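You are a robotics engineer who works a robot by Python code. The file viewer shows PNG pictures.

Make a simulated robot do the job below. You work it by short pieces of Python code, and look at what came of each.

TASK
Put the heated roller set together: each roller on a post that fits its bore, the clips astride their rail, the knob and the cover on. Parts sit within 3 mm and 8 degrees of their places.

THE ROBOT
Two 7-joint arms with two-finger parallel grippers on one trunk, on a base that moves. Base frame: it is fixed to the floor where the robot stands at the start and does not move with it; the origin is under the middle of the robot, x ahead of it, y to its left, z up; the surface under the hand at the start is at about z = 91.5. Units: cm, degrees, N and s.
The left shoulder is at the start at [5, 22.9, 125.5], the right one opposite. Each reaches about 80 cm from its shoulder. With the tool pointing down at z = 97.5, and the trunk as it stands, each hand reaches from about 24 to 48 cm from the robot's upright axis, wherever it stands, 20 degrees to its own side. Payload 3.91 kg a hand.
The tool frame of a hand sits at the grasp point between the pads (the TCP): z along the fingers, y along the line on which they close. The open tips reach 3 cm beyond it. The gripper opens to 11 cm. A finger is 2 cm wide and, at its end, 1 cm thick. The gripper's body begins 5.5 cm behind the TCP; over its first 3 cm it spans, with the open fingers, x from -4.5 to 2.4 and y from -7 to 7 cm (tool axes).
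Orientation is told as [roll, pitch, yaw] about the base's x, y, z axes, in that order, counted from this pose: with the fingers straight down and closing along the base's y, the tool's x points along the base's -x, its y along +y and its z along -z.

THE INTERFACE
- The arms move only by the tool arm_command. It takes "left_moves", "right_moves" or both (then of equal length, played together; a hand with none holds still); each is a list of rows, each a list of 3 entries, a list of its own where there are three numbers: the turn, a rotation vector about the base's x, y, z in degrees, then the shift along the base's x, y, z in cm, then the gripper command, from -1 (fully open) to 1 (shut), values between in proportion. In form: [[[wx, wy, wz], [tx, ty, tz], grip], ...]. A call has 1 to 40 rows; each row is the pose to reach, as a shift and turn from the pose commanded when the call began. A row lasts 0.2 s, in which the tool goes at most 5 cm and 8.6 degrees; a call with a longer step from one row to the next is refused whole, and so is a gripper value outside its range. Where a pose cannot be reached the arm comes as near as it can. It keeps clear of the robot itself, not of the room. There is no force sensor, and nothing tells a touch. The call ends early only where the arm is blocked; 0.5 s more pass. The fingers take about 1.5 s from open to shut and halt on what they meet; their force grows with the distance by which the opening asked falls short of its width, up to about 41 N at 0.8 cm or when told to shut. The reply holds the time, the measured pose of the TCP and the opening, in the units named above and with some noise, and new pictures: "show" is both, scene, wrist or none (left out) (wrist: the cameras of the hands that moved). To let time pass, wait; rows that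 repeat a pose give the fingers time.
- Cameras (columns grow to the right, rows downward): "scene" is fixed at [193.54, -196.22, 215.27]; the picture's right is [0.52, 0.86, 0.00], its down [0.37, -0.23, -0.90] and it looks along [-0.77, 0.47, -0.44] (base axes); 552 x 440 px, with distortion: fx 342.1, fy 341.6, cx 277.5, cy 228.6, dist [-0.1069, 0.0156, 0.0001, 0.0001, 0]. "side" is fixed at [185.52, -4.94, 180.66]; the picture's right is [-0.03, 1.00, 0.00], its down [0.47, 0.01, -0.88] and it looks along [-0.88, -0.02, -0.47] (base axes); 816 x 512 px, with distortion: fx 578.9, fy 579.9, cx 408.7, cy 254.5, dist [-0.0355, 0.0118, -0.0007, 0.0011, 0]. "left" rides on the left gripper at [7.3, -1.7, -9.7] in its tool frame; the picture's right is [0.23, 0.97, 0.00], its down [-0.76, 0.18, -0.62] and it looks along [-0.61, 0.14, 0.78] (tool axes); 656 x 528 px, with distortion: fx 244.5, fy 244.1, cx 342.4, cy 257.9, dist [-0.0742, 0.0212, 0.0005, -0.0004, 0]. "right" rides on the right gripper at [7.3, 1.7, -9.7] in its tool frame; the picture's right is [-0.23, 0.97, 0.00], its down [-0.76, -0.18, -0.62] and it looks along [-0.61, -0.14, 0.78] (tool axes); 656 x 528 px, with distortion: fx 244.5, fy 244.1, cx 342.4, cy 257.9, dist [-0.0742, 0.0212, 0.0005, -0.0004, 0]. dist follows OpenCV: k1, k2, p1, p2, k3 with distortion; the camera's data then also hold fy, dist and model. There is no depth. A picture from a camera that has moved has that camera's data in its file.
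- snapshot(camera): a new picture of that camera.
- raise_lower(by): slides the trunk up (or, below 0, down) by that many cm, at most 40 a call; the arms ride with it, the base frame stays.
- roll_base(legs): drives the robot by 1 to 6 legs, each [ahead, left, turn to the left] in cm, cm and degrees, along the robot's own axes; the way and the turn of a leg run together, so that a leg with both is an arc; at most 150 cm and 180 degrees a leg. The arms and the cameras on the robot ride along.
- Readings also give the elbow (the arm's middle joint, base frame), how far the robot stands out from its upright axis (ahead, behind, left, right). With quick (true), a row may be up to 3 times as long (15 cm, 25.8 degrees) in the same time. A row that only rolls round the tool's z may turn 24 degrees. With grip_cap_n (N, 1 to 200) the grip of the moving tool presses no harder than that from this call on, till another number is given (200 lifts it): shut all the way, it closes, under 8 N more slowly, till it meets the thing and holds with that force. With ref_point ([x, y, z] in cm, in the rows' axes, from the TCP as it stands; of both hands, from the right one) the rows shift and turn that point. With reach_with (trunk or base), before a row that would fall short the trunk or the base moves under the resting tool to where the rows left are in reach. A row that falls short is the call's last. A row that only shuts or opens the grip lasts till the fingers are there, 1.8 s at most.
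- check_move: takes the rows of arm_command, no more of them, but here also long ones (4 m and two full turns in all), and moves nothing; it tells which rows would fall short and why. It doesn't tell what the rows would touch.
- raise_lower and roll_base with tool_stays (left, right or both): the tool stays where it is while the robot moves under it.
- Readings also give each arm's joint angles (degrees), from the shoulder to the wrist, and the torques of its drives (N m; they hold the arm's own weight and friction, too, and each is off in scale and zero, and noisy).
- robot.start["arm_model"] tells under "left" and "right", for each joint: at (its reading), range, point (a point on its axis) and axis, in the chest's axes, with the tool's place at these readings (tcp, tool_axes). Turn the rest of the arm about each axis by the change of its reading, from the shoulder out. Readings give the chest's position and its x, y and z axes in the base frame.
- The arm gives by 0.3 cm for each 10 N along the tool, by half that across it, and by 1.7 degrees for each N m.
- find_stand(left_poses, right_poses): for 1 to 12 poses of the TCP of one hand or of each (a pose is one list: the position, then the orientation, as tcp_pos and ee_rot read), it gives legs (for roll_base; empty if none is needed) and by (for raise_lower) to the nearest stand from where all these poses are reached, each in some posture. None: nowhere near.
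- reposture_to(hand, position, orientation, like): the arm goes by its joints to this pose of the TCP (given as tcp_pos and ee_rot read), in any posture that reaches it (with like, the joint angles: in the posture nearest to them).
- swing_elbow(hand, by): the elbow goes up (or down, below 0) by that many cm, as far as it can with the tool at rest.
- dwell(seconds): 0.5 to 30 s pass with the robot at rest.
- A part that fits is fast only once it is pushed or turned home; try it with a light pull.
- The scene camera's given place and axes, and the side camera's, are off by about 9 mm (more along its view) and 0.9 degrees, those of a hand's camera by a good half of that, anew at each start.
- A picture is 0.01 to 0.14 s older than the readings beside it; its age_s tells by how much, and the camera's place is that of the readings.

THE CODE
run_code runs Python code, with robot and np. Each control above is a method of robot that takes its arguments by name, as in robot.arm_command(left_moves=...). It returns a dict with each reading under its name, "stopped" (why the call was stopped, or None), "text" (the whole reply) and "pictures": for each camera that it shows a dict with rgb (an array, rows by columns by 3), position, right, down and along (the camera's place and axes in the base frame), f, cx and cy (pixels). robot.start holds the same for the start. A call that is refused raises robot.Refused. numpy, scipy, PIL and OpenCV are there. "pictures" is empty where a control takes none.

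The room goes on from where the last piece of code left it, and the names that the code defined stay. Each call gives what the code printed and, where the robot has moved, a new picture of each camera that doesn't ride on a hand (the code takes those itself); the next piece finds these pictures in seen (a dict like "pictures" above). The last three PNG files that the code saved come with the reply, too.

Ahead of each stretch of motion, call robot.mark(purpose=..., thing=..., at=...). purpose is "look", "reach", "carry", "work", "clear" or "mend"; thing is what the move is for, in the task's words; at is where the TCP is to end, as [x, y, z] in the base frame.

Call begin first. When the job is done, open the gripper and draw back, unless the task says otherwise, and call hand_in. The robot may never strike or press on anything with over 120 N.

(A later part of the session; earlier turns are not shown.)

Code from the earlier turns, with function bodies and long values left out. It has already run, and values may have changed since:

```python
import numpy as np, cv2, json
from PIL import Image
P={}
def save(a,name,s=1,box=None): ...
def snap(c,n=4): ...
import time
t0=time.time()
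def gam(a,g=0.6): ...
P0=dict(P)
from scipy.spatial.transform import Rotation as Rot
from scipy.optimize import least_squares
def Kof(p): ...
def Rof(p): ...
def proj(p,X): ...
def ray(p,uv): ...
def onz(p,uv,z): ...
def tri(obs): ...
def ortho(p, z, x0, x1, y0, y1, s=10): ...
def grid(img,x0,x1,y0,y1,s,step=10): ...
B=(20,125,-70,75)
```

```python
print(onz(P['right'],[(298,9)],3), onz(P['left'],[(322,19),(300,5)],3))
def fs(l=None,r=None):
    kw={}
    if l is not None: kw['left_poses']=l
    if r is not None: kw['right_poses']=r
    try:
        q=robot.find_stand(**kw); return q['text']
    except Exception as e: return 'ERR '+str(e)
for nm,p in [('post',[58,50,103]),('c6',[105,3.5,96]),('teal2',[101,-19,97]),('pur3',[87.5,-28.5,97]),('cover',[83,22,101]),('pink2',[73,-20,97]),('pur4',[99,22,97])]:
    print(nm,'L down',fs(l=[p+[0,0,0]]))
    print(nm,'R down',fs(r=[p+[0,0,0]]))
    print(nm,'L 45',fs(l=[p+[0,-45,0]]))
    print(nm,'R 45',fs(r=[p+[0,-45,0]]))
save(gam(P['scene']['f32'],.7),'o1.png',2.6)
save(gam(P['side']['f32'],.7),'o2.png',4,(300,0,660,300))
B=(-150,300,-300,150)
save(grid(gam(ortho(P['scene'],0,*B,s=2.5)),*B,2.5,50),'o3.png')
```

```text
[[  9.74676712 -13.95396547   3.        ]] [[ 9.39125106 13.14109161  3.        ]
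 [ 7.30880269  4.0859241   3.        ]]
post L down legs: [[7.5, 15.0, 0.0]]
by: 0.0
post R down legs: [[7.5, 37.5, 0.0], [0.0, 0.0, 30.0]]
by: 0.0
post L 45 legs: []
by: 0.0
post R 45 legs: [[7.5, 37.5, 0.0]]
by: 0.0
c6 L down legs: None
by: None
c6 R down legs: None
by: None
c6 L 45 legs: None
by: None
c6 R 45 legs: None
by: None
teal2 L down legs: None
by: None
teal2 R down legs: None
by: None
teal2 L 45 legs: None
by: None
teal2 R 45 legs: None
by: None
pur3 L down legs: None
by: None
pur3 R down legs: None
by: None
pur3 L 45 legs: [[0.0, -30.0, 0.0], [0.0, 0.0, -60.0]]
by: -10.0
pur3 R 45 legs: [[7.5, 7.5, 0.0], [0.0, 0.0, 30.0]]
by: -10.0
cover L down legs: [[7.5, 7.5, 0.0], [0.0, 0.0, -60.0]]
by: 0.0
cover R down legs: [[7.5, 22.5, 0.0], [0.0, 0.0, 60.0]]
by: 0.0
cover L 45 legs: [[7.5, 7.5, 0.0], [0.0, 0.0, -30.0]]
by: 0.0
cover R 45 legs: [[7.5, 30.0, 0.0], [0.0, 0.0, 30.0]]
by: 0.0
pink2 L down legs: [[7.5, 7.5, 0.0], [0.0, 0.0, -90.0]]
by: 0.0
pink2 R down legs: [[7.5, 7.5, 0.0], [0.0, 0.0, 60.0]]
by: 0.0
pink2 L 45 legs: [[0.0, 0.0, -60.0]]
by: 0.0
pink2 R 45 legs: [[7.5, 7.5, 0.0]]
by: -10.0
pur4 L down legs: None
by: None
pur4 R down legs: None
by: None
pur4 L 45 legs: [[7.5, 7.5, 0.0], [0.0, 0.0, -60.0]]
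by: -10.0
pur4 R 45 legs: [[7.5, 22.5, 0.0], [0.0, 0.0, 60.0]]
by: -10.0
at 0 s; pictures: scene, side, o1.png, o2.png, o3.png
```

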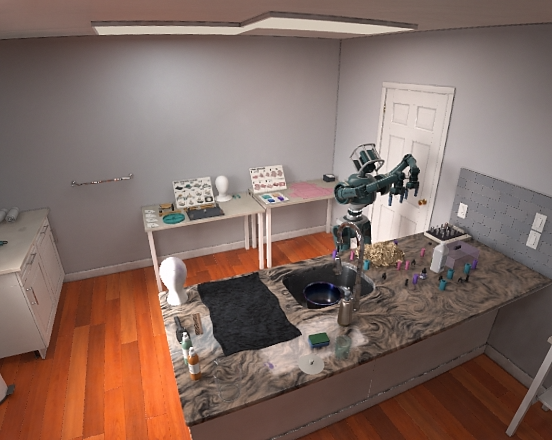

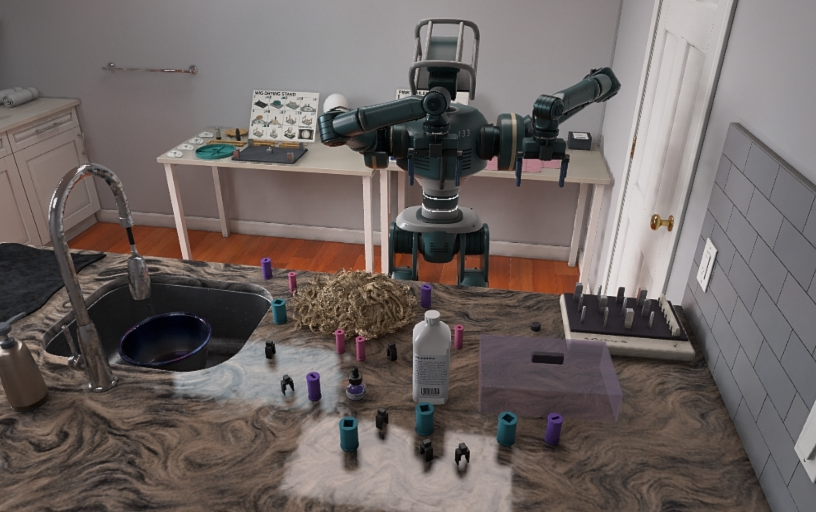

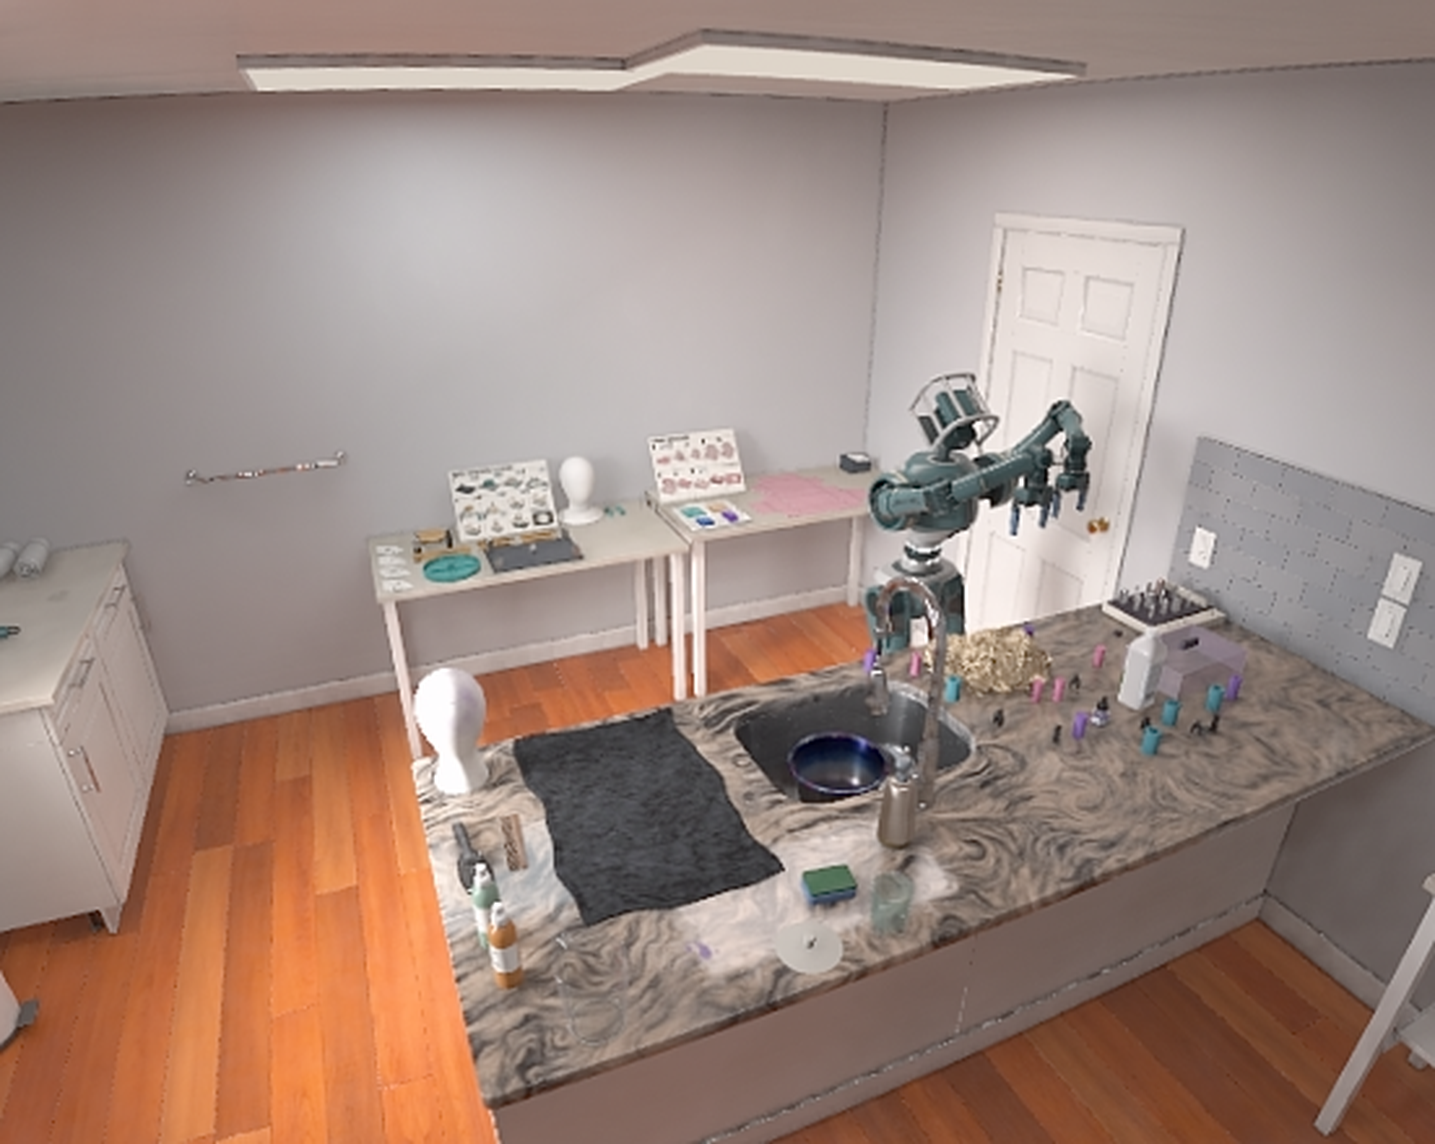

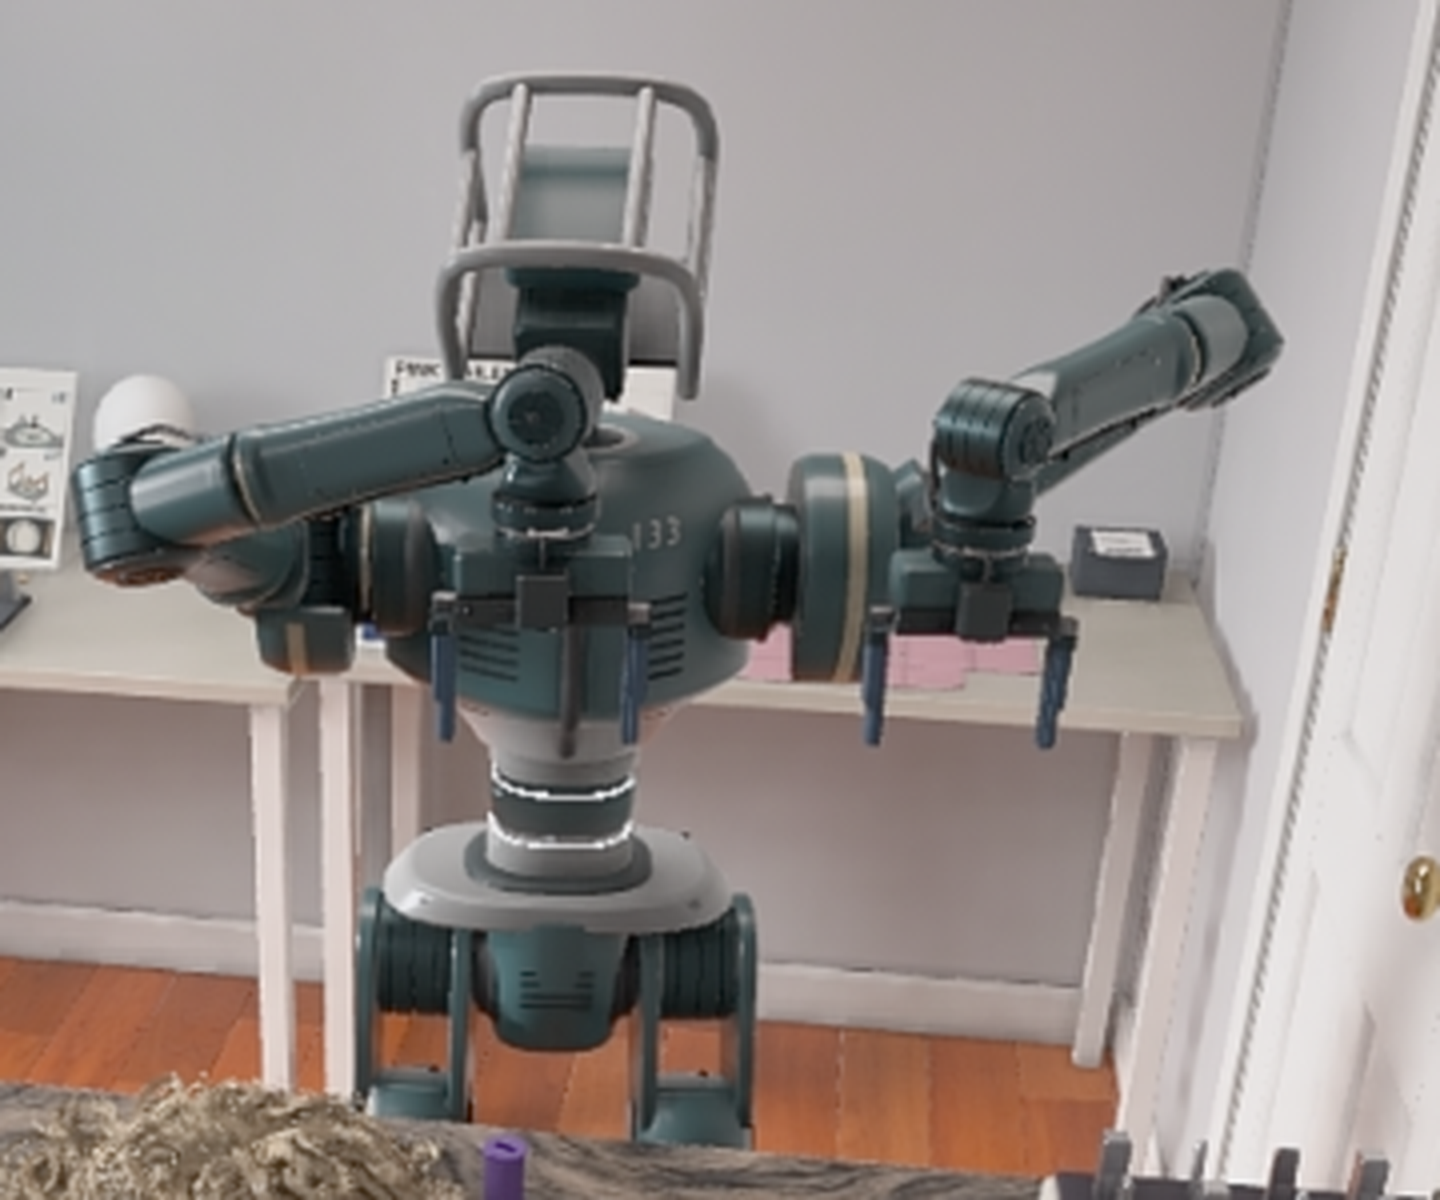

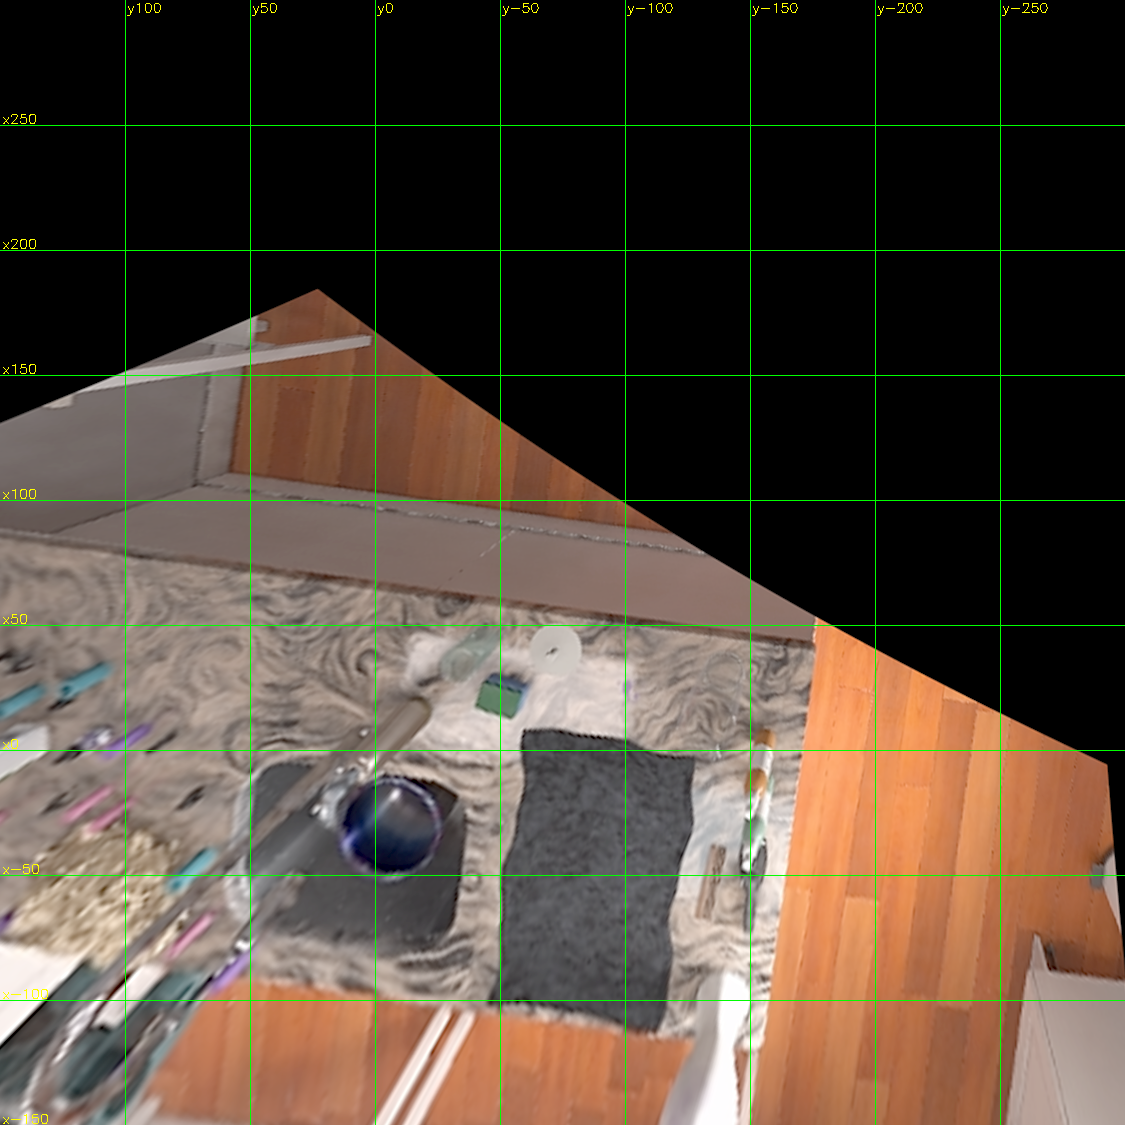

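```python
a=np.vstack([gam(P['left']['f32'],.5)[0:50,230:380],gam(P['right']['f32'],.5)[0:50,230:380]])
save(a,'o1.png',9)
save(gam(P['scene']['f32'],.6),'o2.png',9,(310,135,430,265))
print('far edge',onz(P['scene'],np.array([(489,1108),(1435,735),(1000,912)])/2.6,91.5))
print('near corner',onz(P['scene'],np.array([(412,764),(1107,603)])/2.6,91.5))
print('floor',onz(P['scene'],np.array([(1322,1135),(1258,920),(1415,1065),(111,930),(165,735),(10,1045)])/2.6,0))
B=(35,80,25,75)
save(grid(gam(ortho(P['left'],91.5,*B,s=22)),*B,22,5),'o3.png')
```

```text
far edge [[ 106.89733429 -184.2315207    91.5       ]
 [ 139.14707623   48.97687957   91.5       ]
 [ 117.92185608  -89.9499042    91.5       ]]
near corner [[  14.97897778 -172.19950023   91.5       ]
 [  43.78911394   38.05094022   91.5       ]]
floor [[ 165.18922992    0.74860404    0.        ]
 [ 112.33942726   57.24431736    0.        ]
 [ 170.17700731   43.23600237    0.        ]
 [ -75.33759231 -265.14332656    0.        ]
 [-191.88254438 -245.27242393    0.        ]
 [ -39.29328422 -292.54642203    0.        ]]
at 0 s; pictures: o1.png, o2.png, o3.png
```

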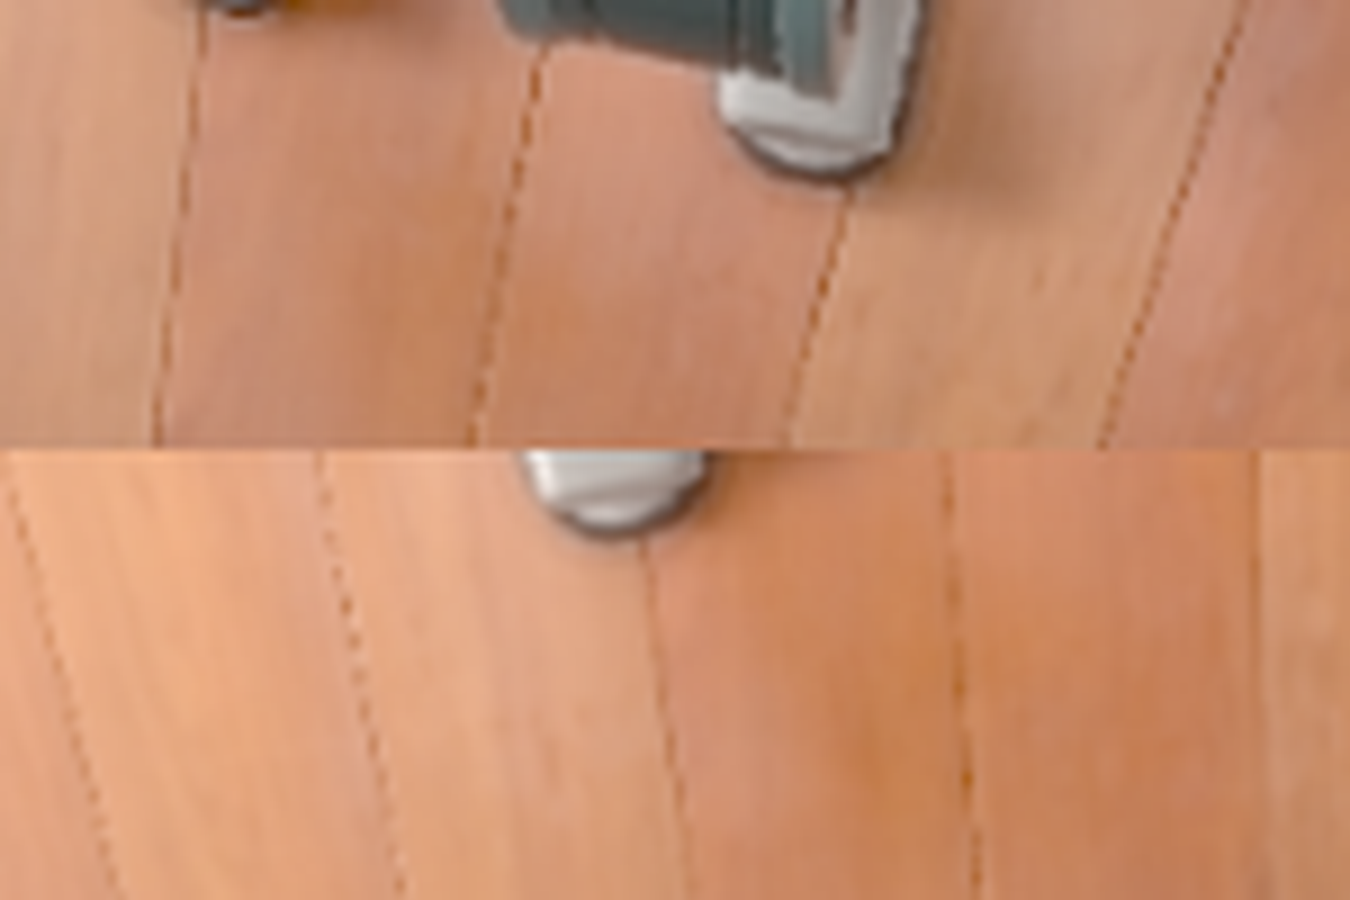

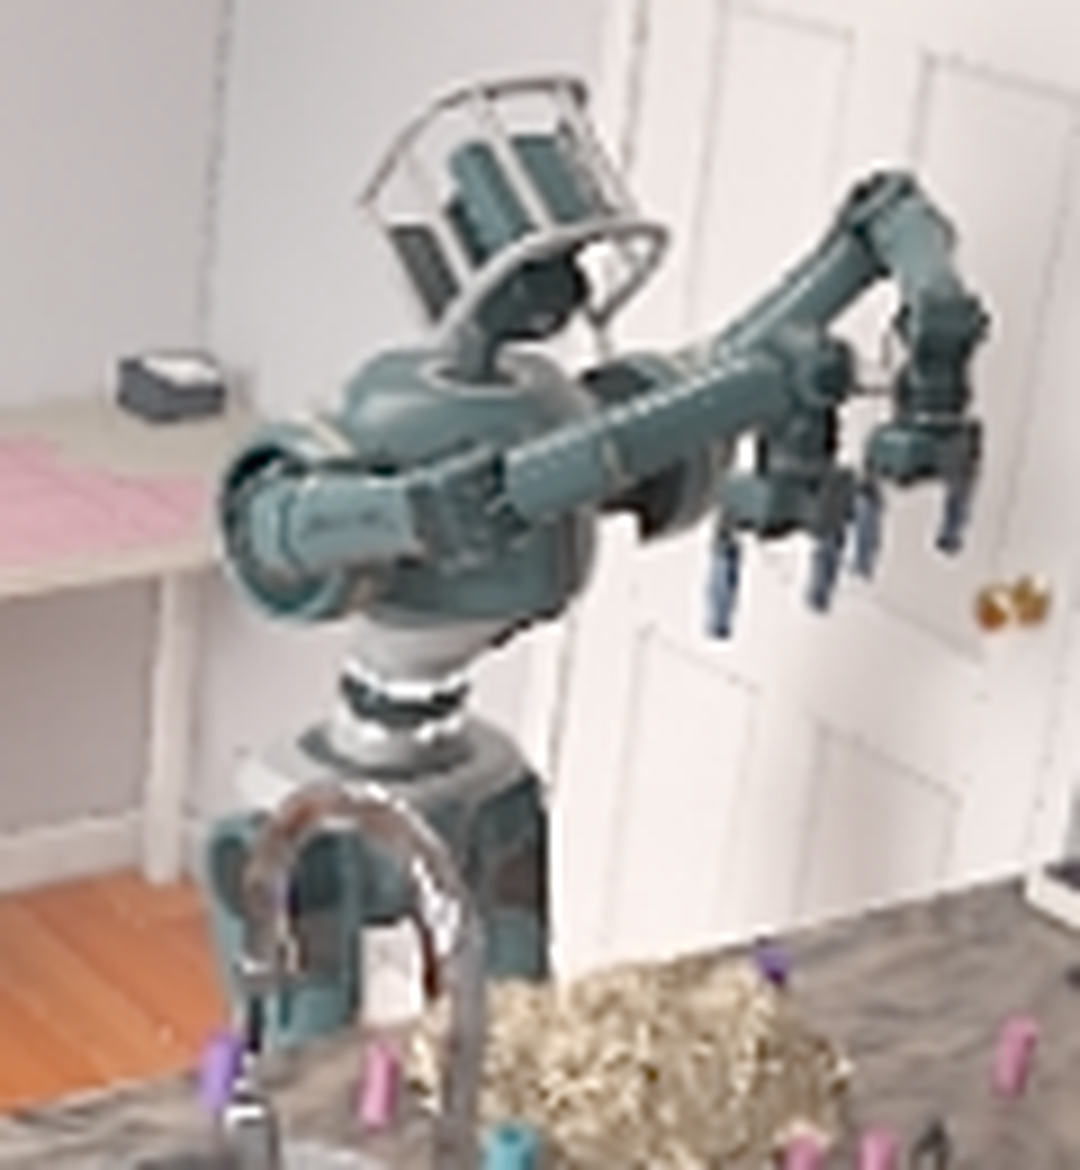

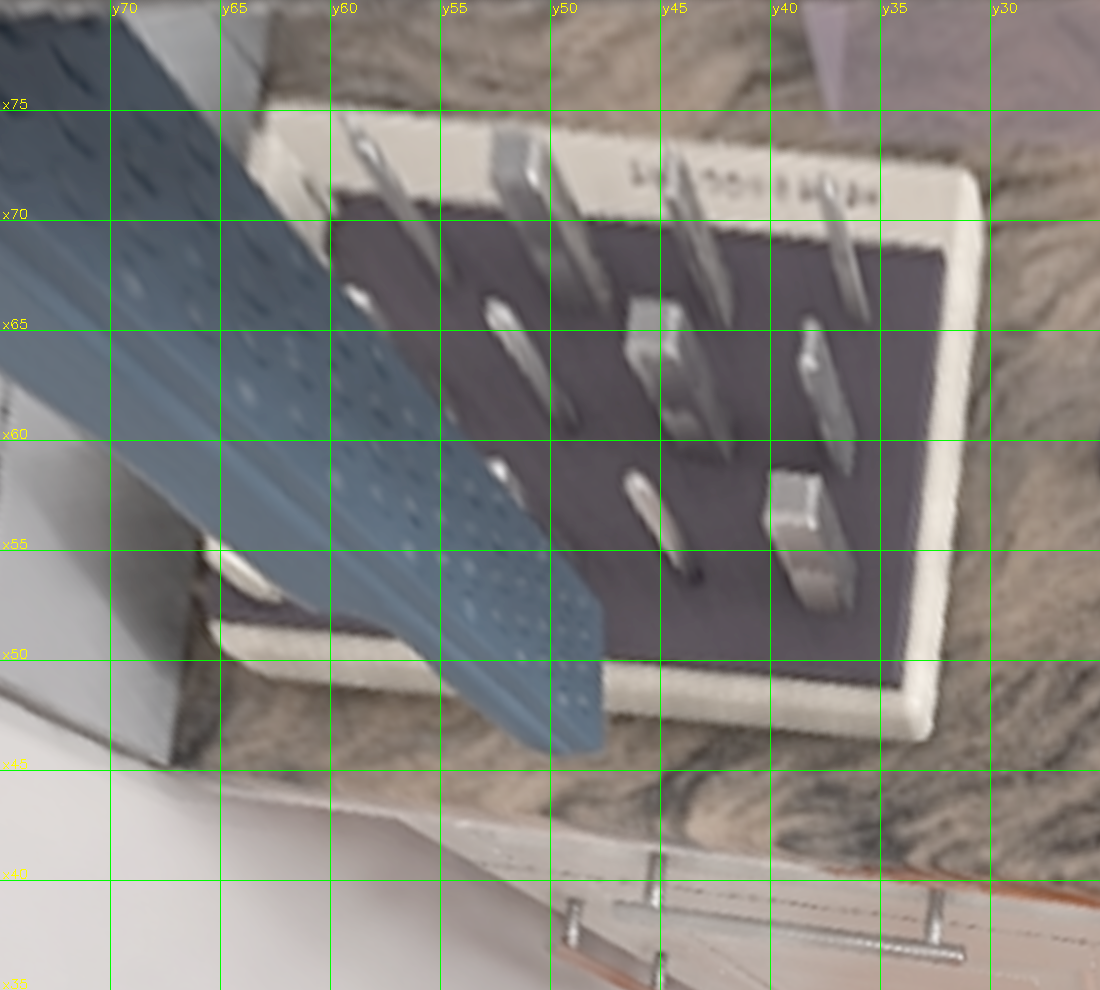

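```python
from scipy import ndimage as ndi
for c in P0: P0[c]['cam']=c
CAL={c:np.zeros(6) for c in P0}; ZT=[91.5]
def cor(p,cal=None,dv=None):
    """camera with corrections: cal in camera frame (t cm, r deg); dv in world frame"""
    if cal is None: cal=CAL[p['cam']]
    if dv is None: dv=p.get('dv',np.zeros(6))
    R=Rof(p).T; pos=p['position']+R@cal[:3]; R=R@Rot.from_rotvec(np.radians(cal[3:])).as_matrix()
    pos=pos+dv[:3]; R=Rot.from_rotvec(np.radians(dv[3:])).as_matrix()@R
    q=dict(p); q['position']=pos; q['right'],q['down'],q['along']=R.T; return q
TH=np.radians(-7.7); EU=np.array([np.cos(TH),np.sin(TH),0]); EV=np.array([-np.sin(TH),np.cos(TH),0]); O=np.array([36.,0,0])
def W(u,v,z=0): return O+u*EU+v*EV+np.array([0,0,z])
def UV(X): X=np.asarray(X,float); X=X if X.shape[-1]==3 else np.r_[X,0]; return np.stack([(X-O)@EU,(X-O)@EV,X[...,2]],-1)
def gripmask(p):
    m=np.ones(p['rgb'].shape[:2],np.uint8)
    if p['cam'] in('left','right'):
        H,Wd=m.shape
        if p['cam']=='right': poly=[(0,440),(110,395),(150,315),(520,258),(575,265),(600,330),(656,380),(656,528),(0,528)]
        else: poly=[(0,330),(85,265),(540,330),(570,420),(656,480),(656,528),(0,528)]
        cv2.fillPoly(m,[np.array(poly)],0)
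        a=p['rgb'].astype(int); blue=(a[...,2]>a[...,0]+8)
        m[ndi.binary_dilation(blue,iterations=3)]=0
    return m
def ortho_g(q,z,B,s,mask):
    x0,x1,y0,y1=B
    xs=x1-(np.arange(int((x1-x0)*s))+.5)/s; ys=y1-(np.arange(int((y1-y0)*s))+.5)/s
    X,Y=np.meshgrid(xs,ys,indexing='ij'); Wd=np.c_[X.ravel(),Y.ravel(),np.full(X.size,z)]
    uv=proj(q,Wd).astype(np.float32); Yc=(Wd-q['position'])@Rof(q).T
    uv[(Yc[:,2]<=0)|(np.hypot(Yc[:,0],Yc[:,1])>2.2*Yc[:,2])]=-10
    uv=uv.reshape(X.shape+(2,))
    g=np.log(q['rgb'].astype(np.float32).mean(2)+12)
    o=cv2.remap(g,uv[...,0],uv[...,1],cv2.INTER_CUBIC); m=cv2.remap(mask,uv[...,0],uv[...,1],cv2.INTER_NEAREST)
    Q=UV(Wd).reshape(X.shape+(3,)); u,v=Q[...,0],Q[...,1]
    m=m*((u>1)&(u<93)&(v<66)&~((v<-42)&(u>8)&(u<55))&~((u>5)&(u<34)&(v>33)))
    return o,m.astype(np.uint8)
def footprint(q,X):
    d=np.linalg.norm(X-q['position'],axis=-1); dz=q['position'][2]-X[...,2]
    return d/q['f']*np.sqrt(d/dz)
def match(pa,pb,s=8,hw=2.5,sr=1.5,step=2.5,B=(25,125,-60,70),thr=.72,blur=None):
    qa,qb=cor(pa),cor(pb); z=ZT[0]
    oa,ma=ortho_g(qa,z,B,s,gripmask(pa)); ob,mb=ortho_g(qb,z,B,s,gripmask(pb))
    def bp(o): return cv2.GaussianBlur(o,(0,0),blur or 1.0)-cv2.GaussianBlur(o,(0,0),s*0.9)
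    oa,ob=bp(oa),bp(ob); h=int(hw*s); r=int(sr*s); out=[]
    for i in range(h+r,oa.shape[0]-h-r,int(step*s)):
        for j in range(h+r,oa.shape[1]-h-r,int(step*s)):
            if not ma[i-h:i+h+1,j-h:j+h+1].all() or not mb[i-h:i+h+1,j-h:j+h+1].all(): continue
            c=cv2.matchTemplate(ob[i-h-r:i+h+r+1,j-h-r:j+h+r+1],oa[i-h:i+h+1,j-h:j+h+1],cv2.TM_CCOEFF_NORMED)
            a,b=np.unravel_index(c.argmax(),c.shape)
            if c[a,b]<thr or a in(0,2*r) or b in(0,2*r): continue
            g=np.array([c[a+1,b]-c[a-1,b],c[a,b+1]-c[a,b-1]])/2
            hxy=(c[a+1,b+1]+c[a-1,b-1]-c[a+1,b-1]-c[a-1,b+1])/4
            Hh=-np.array([[c[a+1,b]+c[a-1,b]-2*c[a,b],hxy],[hxy,c[a,b+1]+c[a,b-1]-2*c[a,b]]],float)
            ev,evec=np.linalg.eigh(Hh)
            if ev[0]<=0.05*ev[1]: continue
            d=np.linalg.solve(Hh,g)
            if abs(d).max()>1: continue
            Xa=np.array([B[1]-(i+.5)/s,B[3]-(j+.5)/s,z]); Xb=Xa-np.r_[(a-r+d[0])/s,(b-r+d[1])/s,0]
            L=(evec*np.sqrt(ev/ev[1]))@evec.T
            sig=0.25*np.hypot(footprint(qa,Xa),footprint(qb,Xb))
            out.append(np.r_[proj(qa,Xa)[0],proj(qb,Xb)[0],(L/sig).ravel()])
    return np.array(out).reshape(-1,8)
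def nrm(p,uv):
    n=cv2.undistortPointsIter(np.ascontiguousarray(uv).reshape(-1,1,2),Kof(p),np.asarray(p['dist'],float),None,None,(3,50,1e-10)).reshape(-1,2)
    return np.c_[n,np.ones(len(n))]
def hit(q,n,z):
    d=n@np.array([q['right'],q['down'],q['along']]); return q['position']+d*((z-q['position'][2])/d[:,2])[:,None]
def BA(views,pairs,sv=(0.06,0.06),verbose=True,extra=None):
    cams=sorted(set(v['cam'] for v in views)); mov=[i for i,v in enumerate(views) if v['cam'] in('left','right')]
    pre=[(i,j,nrm(views[i],m[:,:2]),nrm(views[j],m[:,2:4]),m[:,4:].reshape(-1,2,2)) for i,j,m in pairs if len(m)]
    def unpack(x):
        cal={c:x[1+6*k:7+6*k] for k,c in enumerate(cams)}; o=1+6*len(cams)
        dv={i:x[o+6*k:o+6*k+6] for k,i in enumerate(mov)}; return x[0],cal,dv
    def f(x,raw=False):
        z,cal,dv=unpack(x); qs=[cor(v,cal[v['cam']],dv.get(i,np.zeros(6))) for i,v in enumerate(views)]
        rs=[]
        for i,j,na,nb,L in pre:
            e=np.einsum('nij,nj->ni',L,(hit(qs[i],na,z)-hit(qs[j],nb,z))[:,:2])
            if raw: rs.append((i,j,len(e),np.median(np.linalg.norm(e,axis=1)).round(2))); continue
            n2=(e**2).sum(1,keepdims=True)+1e-12; rs.append((e*np.sqrt(2*np.log1p(n2/2)/n2)).ravel()*0.6)
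        if raw: return rs
        rs.append([(z-91.5)/0.3])
        for c in cams:
            k=(.35,.35) if c in('left','right') else (.7,.6); rs.append(np.r_[cal[c][:3]/k[0],cal[c][3:]/k[1]])
        for i in mov: rs.append(np.r_[dv[i][:3]/sv[0],dv[i][3:]/sv[1]])
        if extra: rs.append(extra(z,cal,qs))
        return np.concatenate(rs)
    x0=np.concatenate([[ZT[0]]]+[CAL[c] for c in cams]+[views[i].get('dv',np.zeros(6)) for i in mov])
    s=least_squares(f,x0,method='lm' ,max_nfev=4000); z,cal,dv=unpack(s.x); ZT[0]=z; CAL.update({c:cal[c].copy() for c in cams})
    for i in mov: views[i]['dv']=dv[i].copy()
    sd=np.sqrt(np.diag(np.linalg.inv(s.jac.T@s.jac))); zs,cs,_=unpack(sd)
    if verbose:
        print('z',round(z,3),'+-',round(zs,3))
        for c in cams: print(c,cal[c].round(3),'+-',cs[c].round(3))
        print(f(s.x,True))
np.set_printoptions(suppress=True,linewidth=170)
V=[P0['left'],P0['right'],P0['side'],P0['scene']]
for it,sr in enumerate([3,1.2]):
    pairs=[(0,1,match(V[0],V[1],sr=sr)),(0,2,match(V[0],V[2],sr=sr,hw=3,blur=1.5)),(1,2,match(V[1],V[2],sr=sr,hw=3,blur=1.5)),(2,3,match(V[2],V[3],s=4,sr=sr+1,hw=6,step=4,blur=1.5,thr=.6))]
    BA(V,pairs)
```

```text
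z 91.538 +- 0.216
left [ 0.284 -0.012  0.332 -0.091  0.221  0.344] +- [0.282 0.245 0.24  0.192 0.24  0.17 ]
right [-0.24   0.088 -0.125 -0.166  0.14  -0.069] +- [0.259 0.246 0.237 0.213 0.192 0.16 ]
scene [ 0.172  0.018 -0.235  0.1    0.111 -0.076] +- [0.6   0.546 0.626 0.139 0.134 0.152]
side [-0.383 -0.401  0.398  0.064 -0.214 -0.464] +- [0.527 0.395 0.459 0.118 0.185 0.111]
[(0, 1, 53, np.float64(0.13)), (0, 2, 51, np.float64(0.18)), (1, 2, 58, np.float64(0.15)), (2, 3, 55, np.float64(0.19))]
z 91.54 +- 0.215
left [ 0.286 -0.02   0.337 -0.115  0.226  0.326] +- [0.281 0.244 0.242 0.183 0.238 0.164]
right [-0.231  0.079 -0.098 -0.186  0.159 -0.073] +- [0.258 0.244 0.236 0.199 0.182 0.148]
scene [ 0.176 -0.079 -0.253  0.065  0.105 -0.095] +- [0.597 0.549 0.626 0.142 0.134 0.151]
side [-0.424 -0.441  0.393  0.046 -0.196 -0.469] +- [0.503 0.386 0.458 0.113 0.173 0.106]
[(0, 1, 52, np.float64(0.09)), (0, 2, 50, np.float64(0.13)), (1, 2, 69, np.float64(0.13)), (2, 3, 60, np.float64(0.18))]
at 0 s; pictures: none, as the robot has not moved
```

```python
def zp(pt,s,o): return np.array(o)+(np.array(pt,float)+.5)/s-.5
qs,ql,qr,qc=cor(P0['side']),cor(P0['left']),cor(P0['right']),cor(P0['scene'])
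S=dict(A1=(308,122),A2=(497,140),A3=(693,157),A4=(888,168),B1=(332,225),B2=(532,236),B3=(724,255),B4=(925,270),C1=(353,328),C2=(555,343),C3=(765,352),C4=(970,377),pa=(171,212),pb=(230,540))
L=dict(A1=(412,443),A2=(617,495),B1=(337,592),B2=(520,640),B3=(698,680),C1=(265,718),C2=(442,758),C3=(607,797),C4=(763,830),pa=(343,190),pb=(140,640))
for k in L:
    X,e=tri([(qs,zp(S[k],9,(545,270))),(ql,zp(L[k],7,(310,200)))]); print(k,X.round(2),UV(X).round(2),e)
def ouv(q,z,u0,u1,v0,v1,s=10):
    us=u1-(np.arange(int((u1-u0)*s))+.5)/s; vs=v1-(np.arange(int((v1-v0)*s))+.5)/s
    U,Vv=np.meshgrid(us,vs,indexing='ij'); Wd=O+U.reshape(-1,1)*EU+Vv.reshape(-1,1)*EV+[0,0,z]
    uv=proj(q,Wd).astype(np.float32); Yc=(Wd-q['position'])@Rof(q).T
    uv[(Yc[:,2]<=0)|(np.hypot(Yc[:,0],Yc[:,1])>2.2*Yc[:,2])]=-1
    uv=uv.reshape(U.shape+(2,))
    return cv2.remap(q.get('f32',q['rgb']).astype(np.float32),uv[...,0],uv[...,1],cv2.INTER_CUBIC).clip(0,255).astype(np.uint8)
def guv(img,u0,u1,v0,v1,s,step=10,full=False):
    img=img.copy()
    us=np.arange(np.ceil(u0/step)*step,u1,step); vs=np.arange(np.ceil(v0/step)*step,v1,step)
    for x in us:
        a=int(round((u1-x)*s-.5)); cv2.putText(img,'u%g'%x,(2,a-2),0,.45,(255,255,0),1)
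        if full: cv2.line(img,(0,a),(img.shape[1],a),(0,255,0),1)
    for y in vs:
        b=int(round((v1-y)*s-.5)); cv2.putText(img,'v%g'%y,(b+2,12),0,.45,(255,255,0),1)
        if full: cv2.line(img,(b,0),(b,img.shape[0]),(0,255,0),1)
    for x in us:
        for y in vs: cv2.drawMarker(img,(int(round((v1-y)*s-.5)),int(round((u1-x)*s-.5))),(0,255,0),cv2.MARKER_CROSS,7,1)
    return img
B=(-5,40,30,75)
save(guv(gam(ouv(qs,91.54,*B,s=22)),*B,22,5),'o1.png')
save(guv(gam(ouv(ql,91.54,*B,s=22)),*B,22,5),'o2.png')
B=(-5,80,-60,50)
save(guv(gam(ouv(qs,97.9,*B,s=13)),*B,13,5),'o3.png')
```

```text
A1 [ 50.26  36.35 100.71] [  9.27  37.94 100.71] [array([-0.3,  0.1]), array([0.4, 0.2])]
A2 [ 50.82  41.98 100.59] [  9.06  43.59 100.59] [array([ 0.2, -0.1]), array([-0.2, -0.1])]
B1 [ 55.83  35.88 100.59] [ 14.85  38.21 100.59] [array([-0.,  0.]), array([0.1, 0. ])]
B2 [ 56.46  41.4  100.71] [ 14.73  43.77 100.71] [array([-0.4,  0.1]), array([0.4, 0.2])]
B3 [ 56.99  46.9  100.59] [ 14.52  49.29 100.59] [array([ 0.1, -0. ]), array([-0.1, -0. ])]
C1 [ 61.26  35.22 100.59] [ 20.32  38.29 100.59] [array([-0.1,  0. ]), array([0.1, 0.1])]
C2 [ 61.83  40.75 100.6 ] [ 20.13  43.84 100.6 ] [array([ 0., -0.]), array([-0., -0.])]
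C3 [ 62.4   46.3  100.76] [ 19.96  49.42 100.76] [array([-0.4,  0.2]), array([0.5, 0.3])]
C4 [ 63.13  51.84 100.56] [ 19.94  55.01 100.56] [array([-0.3,  0.2]), array([0.3, 0.2])]
pa [46.64 33.8  95.24] [ 6.01 34.92 95.24] [array([ 0., -0.]), array([-0.1, -0. ])]
pb [64.24 31.9  95.38] [23.71 35.4  95.38] [array([ 0., -0.]), array([-0., -0.])]
at 0 s; pictures: o1.png, o2.png, o3.png
```

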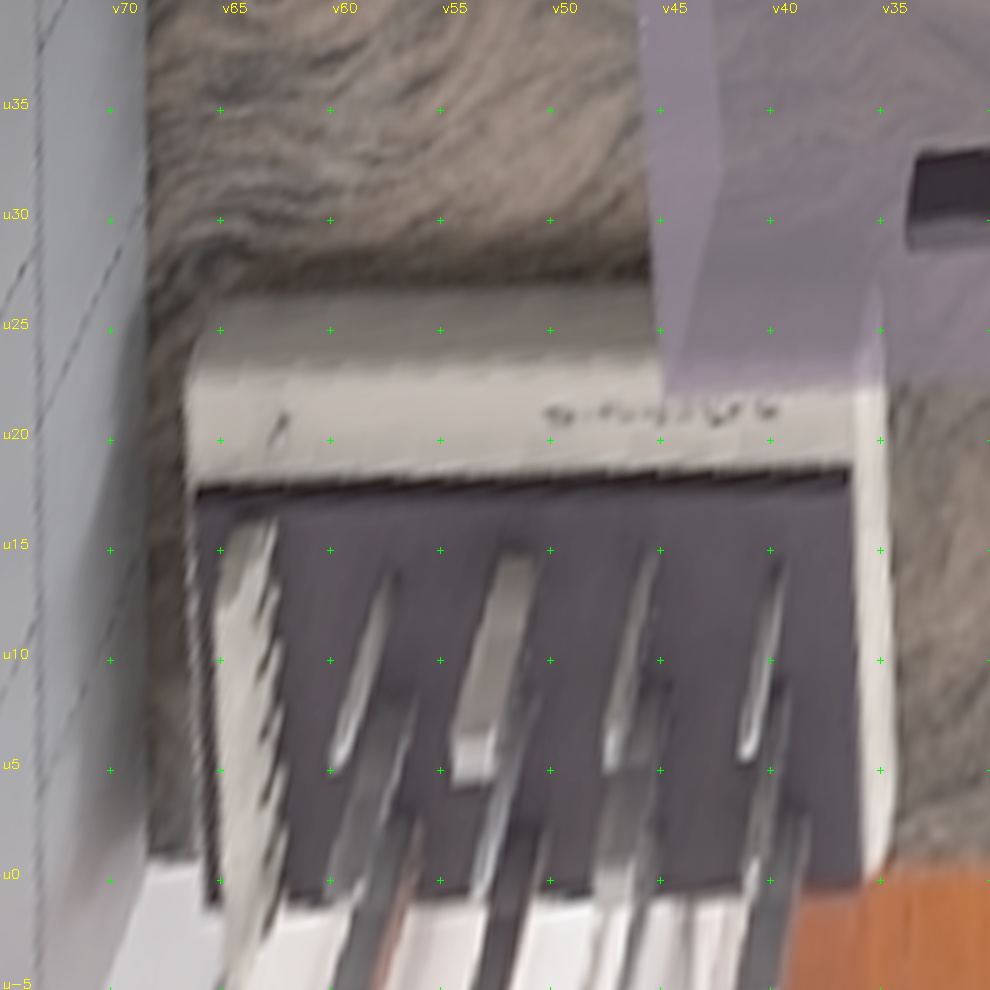

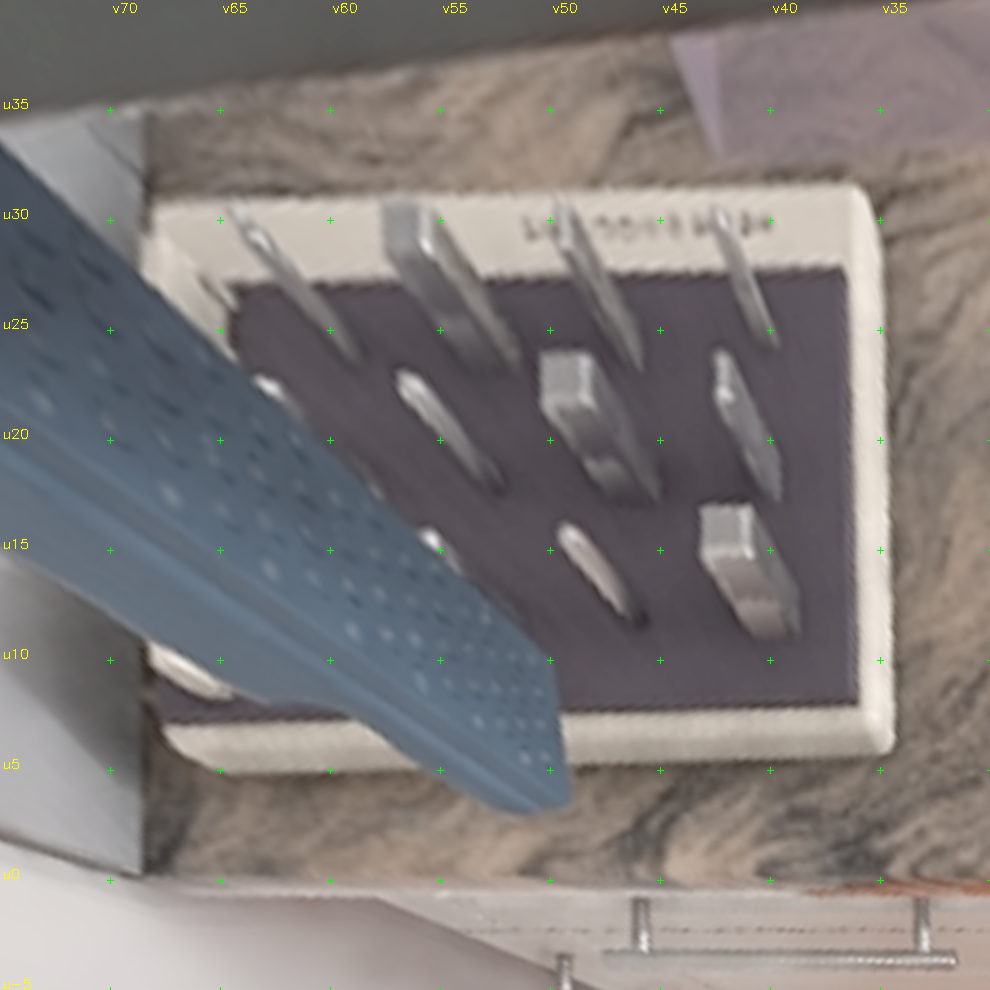

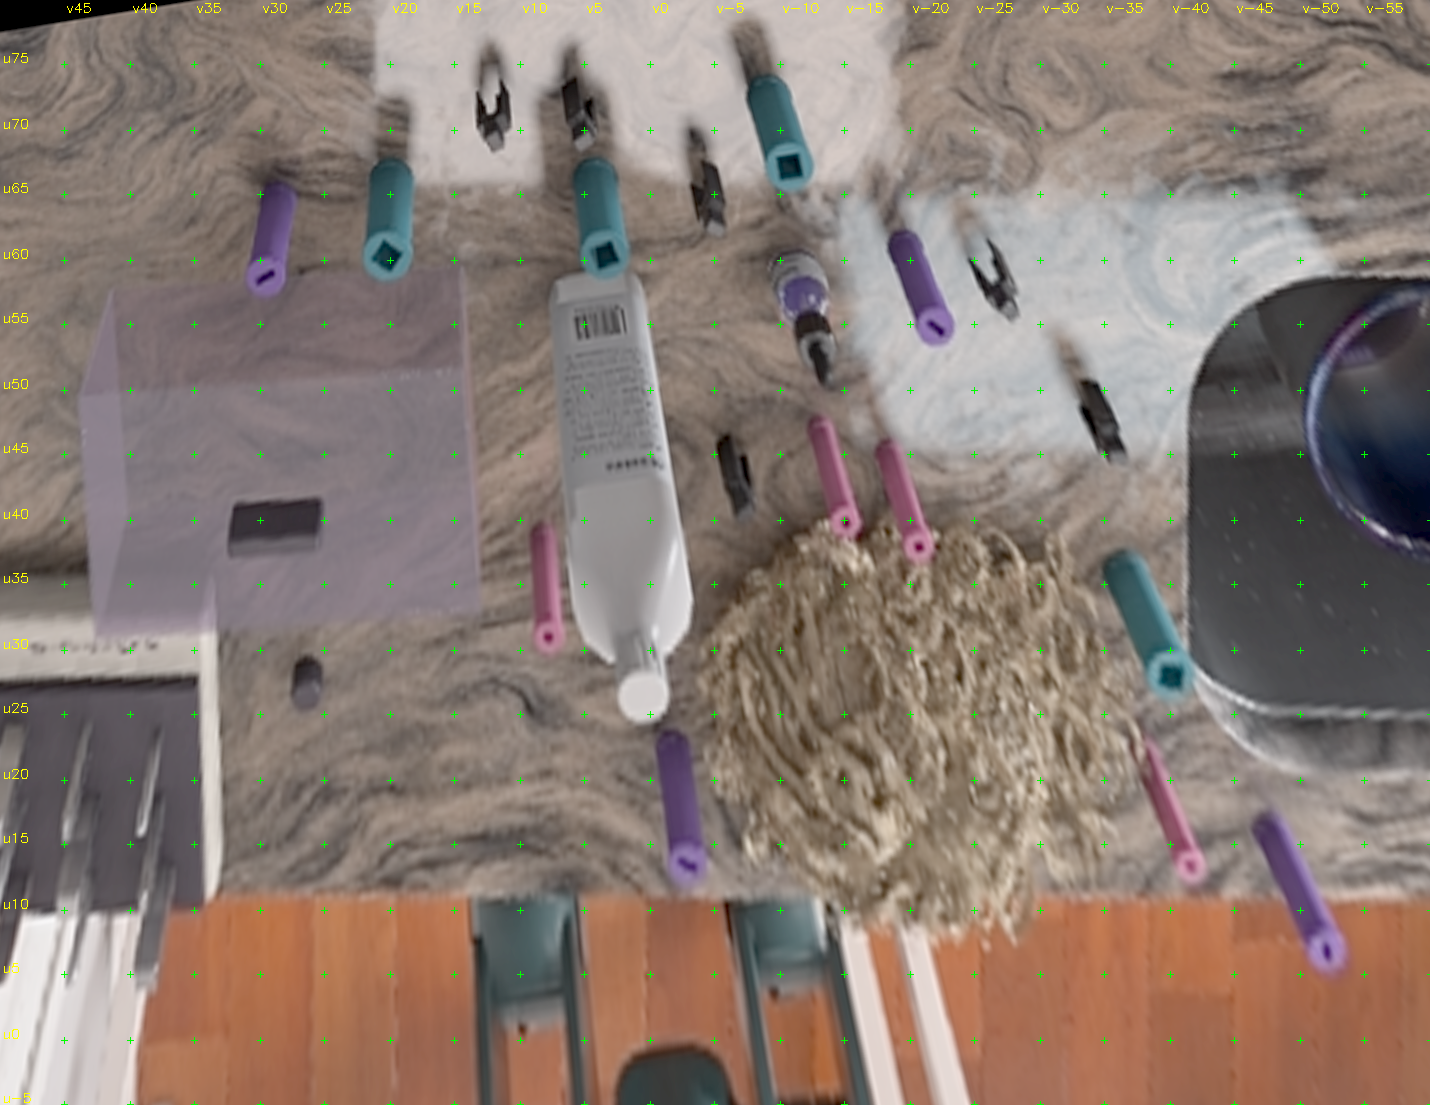

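```python
def wall(q,uv,v=68.4):
    d=ray(q,uv); t=(v-(q['position']-O)@EV)/(d@EV); return UV(q['position']+d*t[:,None]).round(1)
print('outlet',wall(qs,[(709,237),(718,250),(697,275),(705,290)]),'knob',wall(qs,[(668,222)]))
print(UV(tri([(qs,(655,223)),(qc,zp((992,612),9,(310,135)))])[0]))
cl=dict(c1=(392,352),c2=(270,349),c3=(287,384),c4=(382,419),c5=(426,450),c6=(462,453))
ims=[cv2.resize(gam(P0['side']['f32'],.45)[y-16:y+16,x-14:x+14],None,fx=15,fy=15,interpolation=cv2.INTER_LANCZOS4) for x,y in cl.values()]
save(np.vstack([np.hstack(ims[:3]),np.hstack(ims[3:])]),'o1.png')
save(gam(P0['right']['f32'],.5),'o2.png',12,(320,150,420,290))
save(gam(P0['side']['f32'],.6),'o3.png',6,(400,300,640,430))
```

```text
outlet [[  6.8  68.4 116.1]
 [ 14.4  68.4 116.3]
 [  5.9  68.4 104.4]
 [ 13.6  68.4 104.4]] knob [[-28.4  68.4 104.1]]
[-33.19725979  65.93518788 101.27940221]
at 0 s; pictures: o1.png, o2.png, o3.png
```

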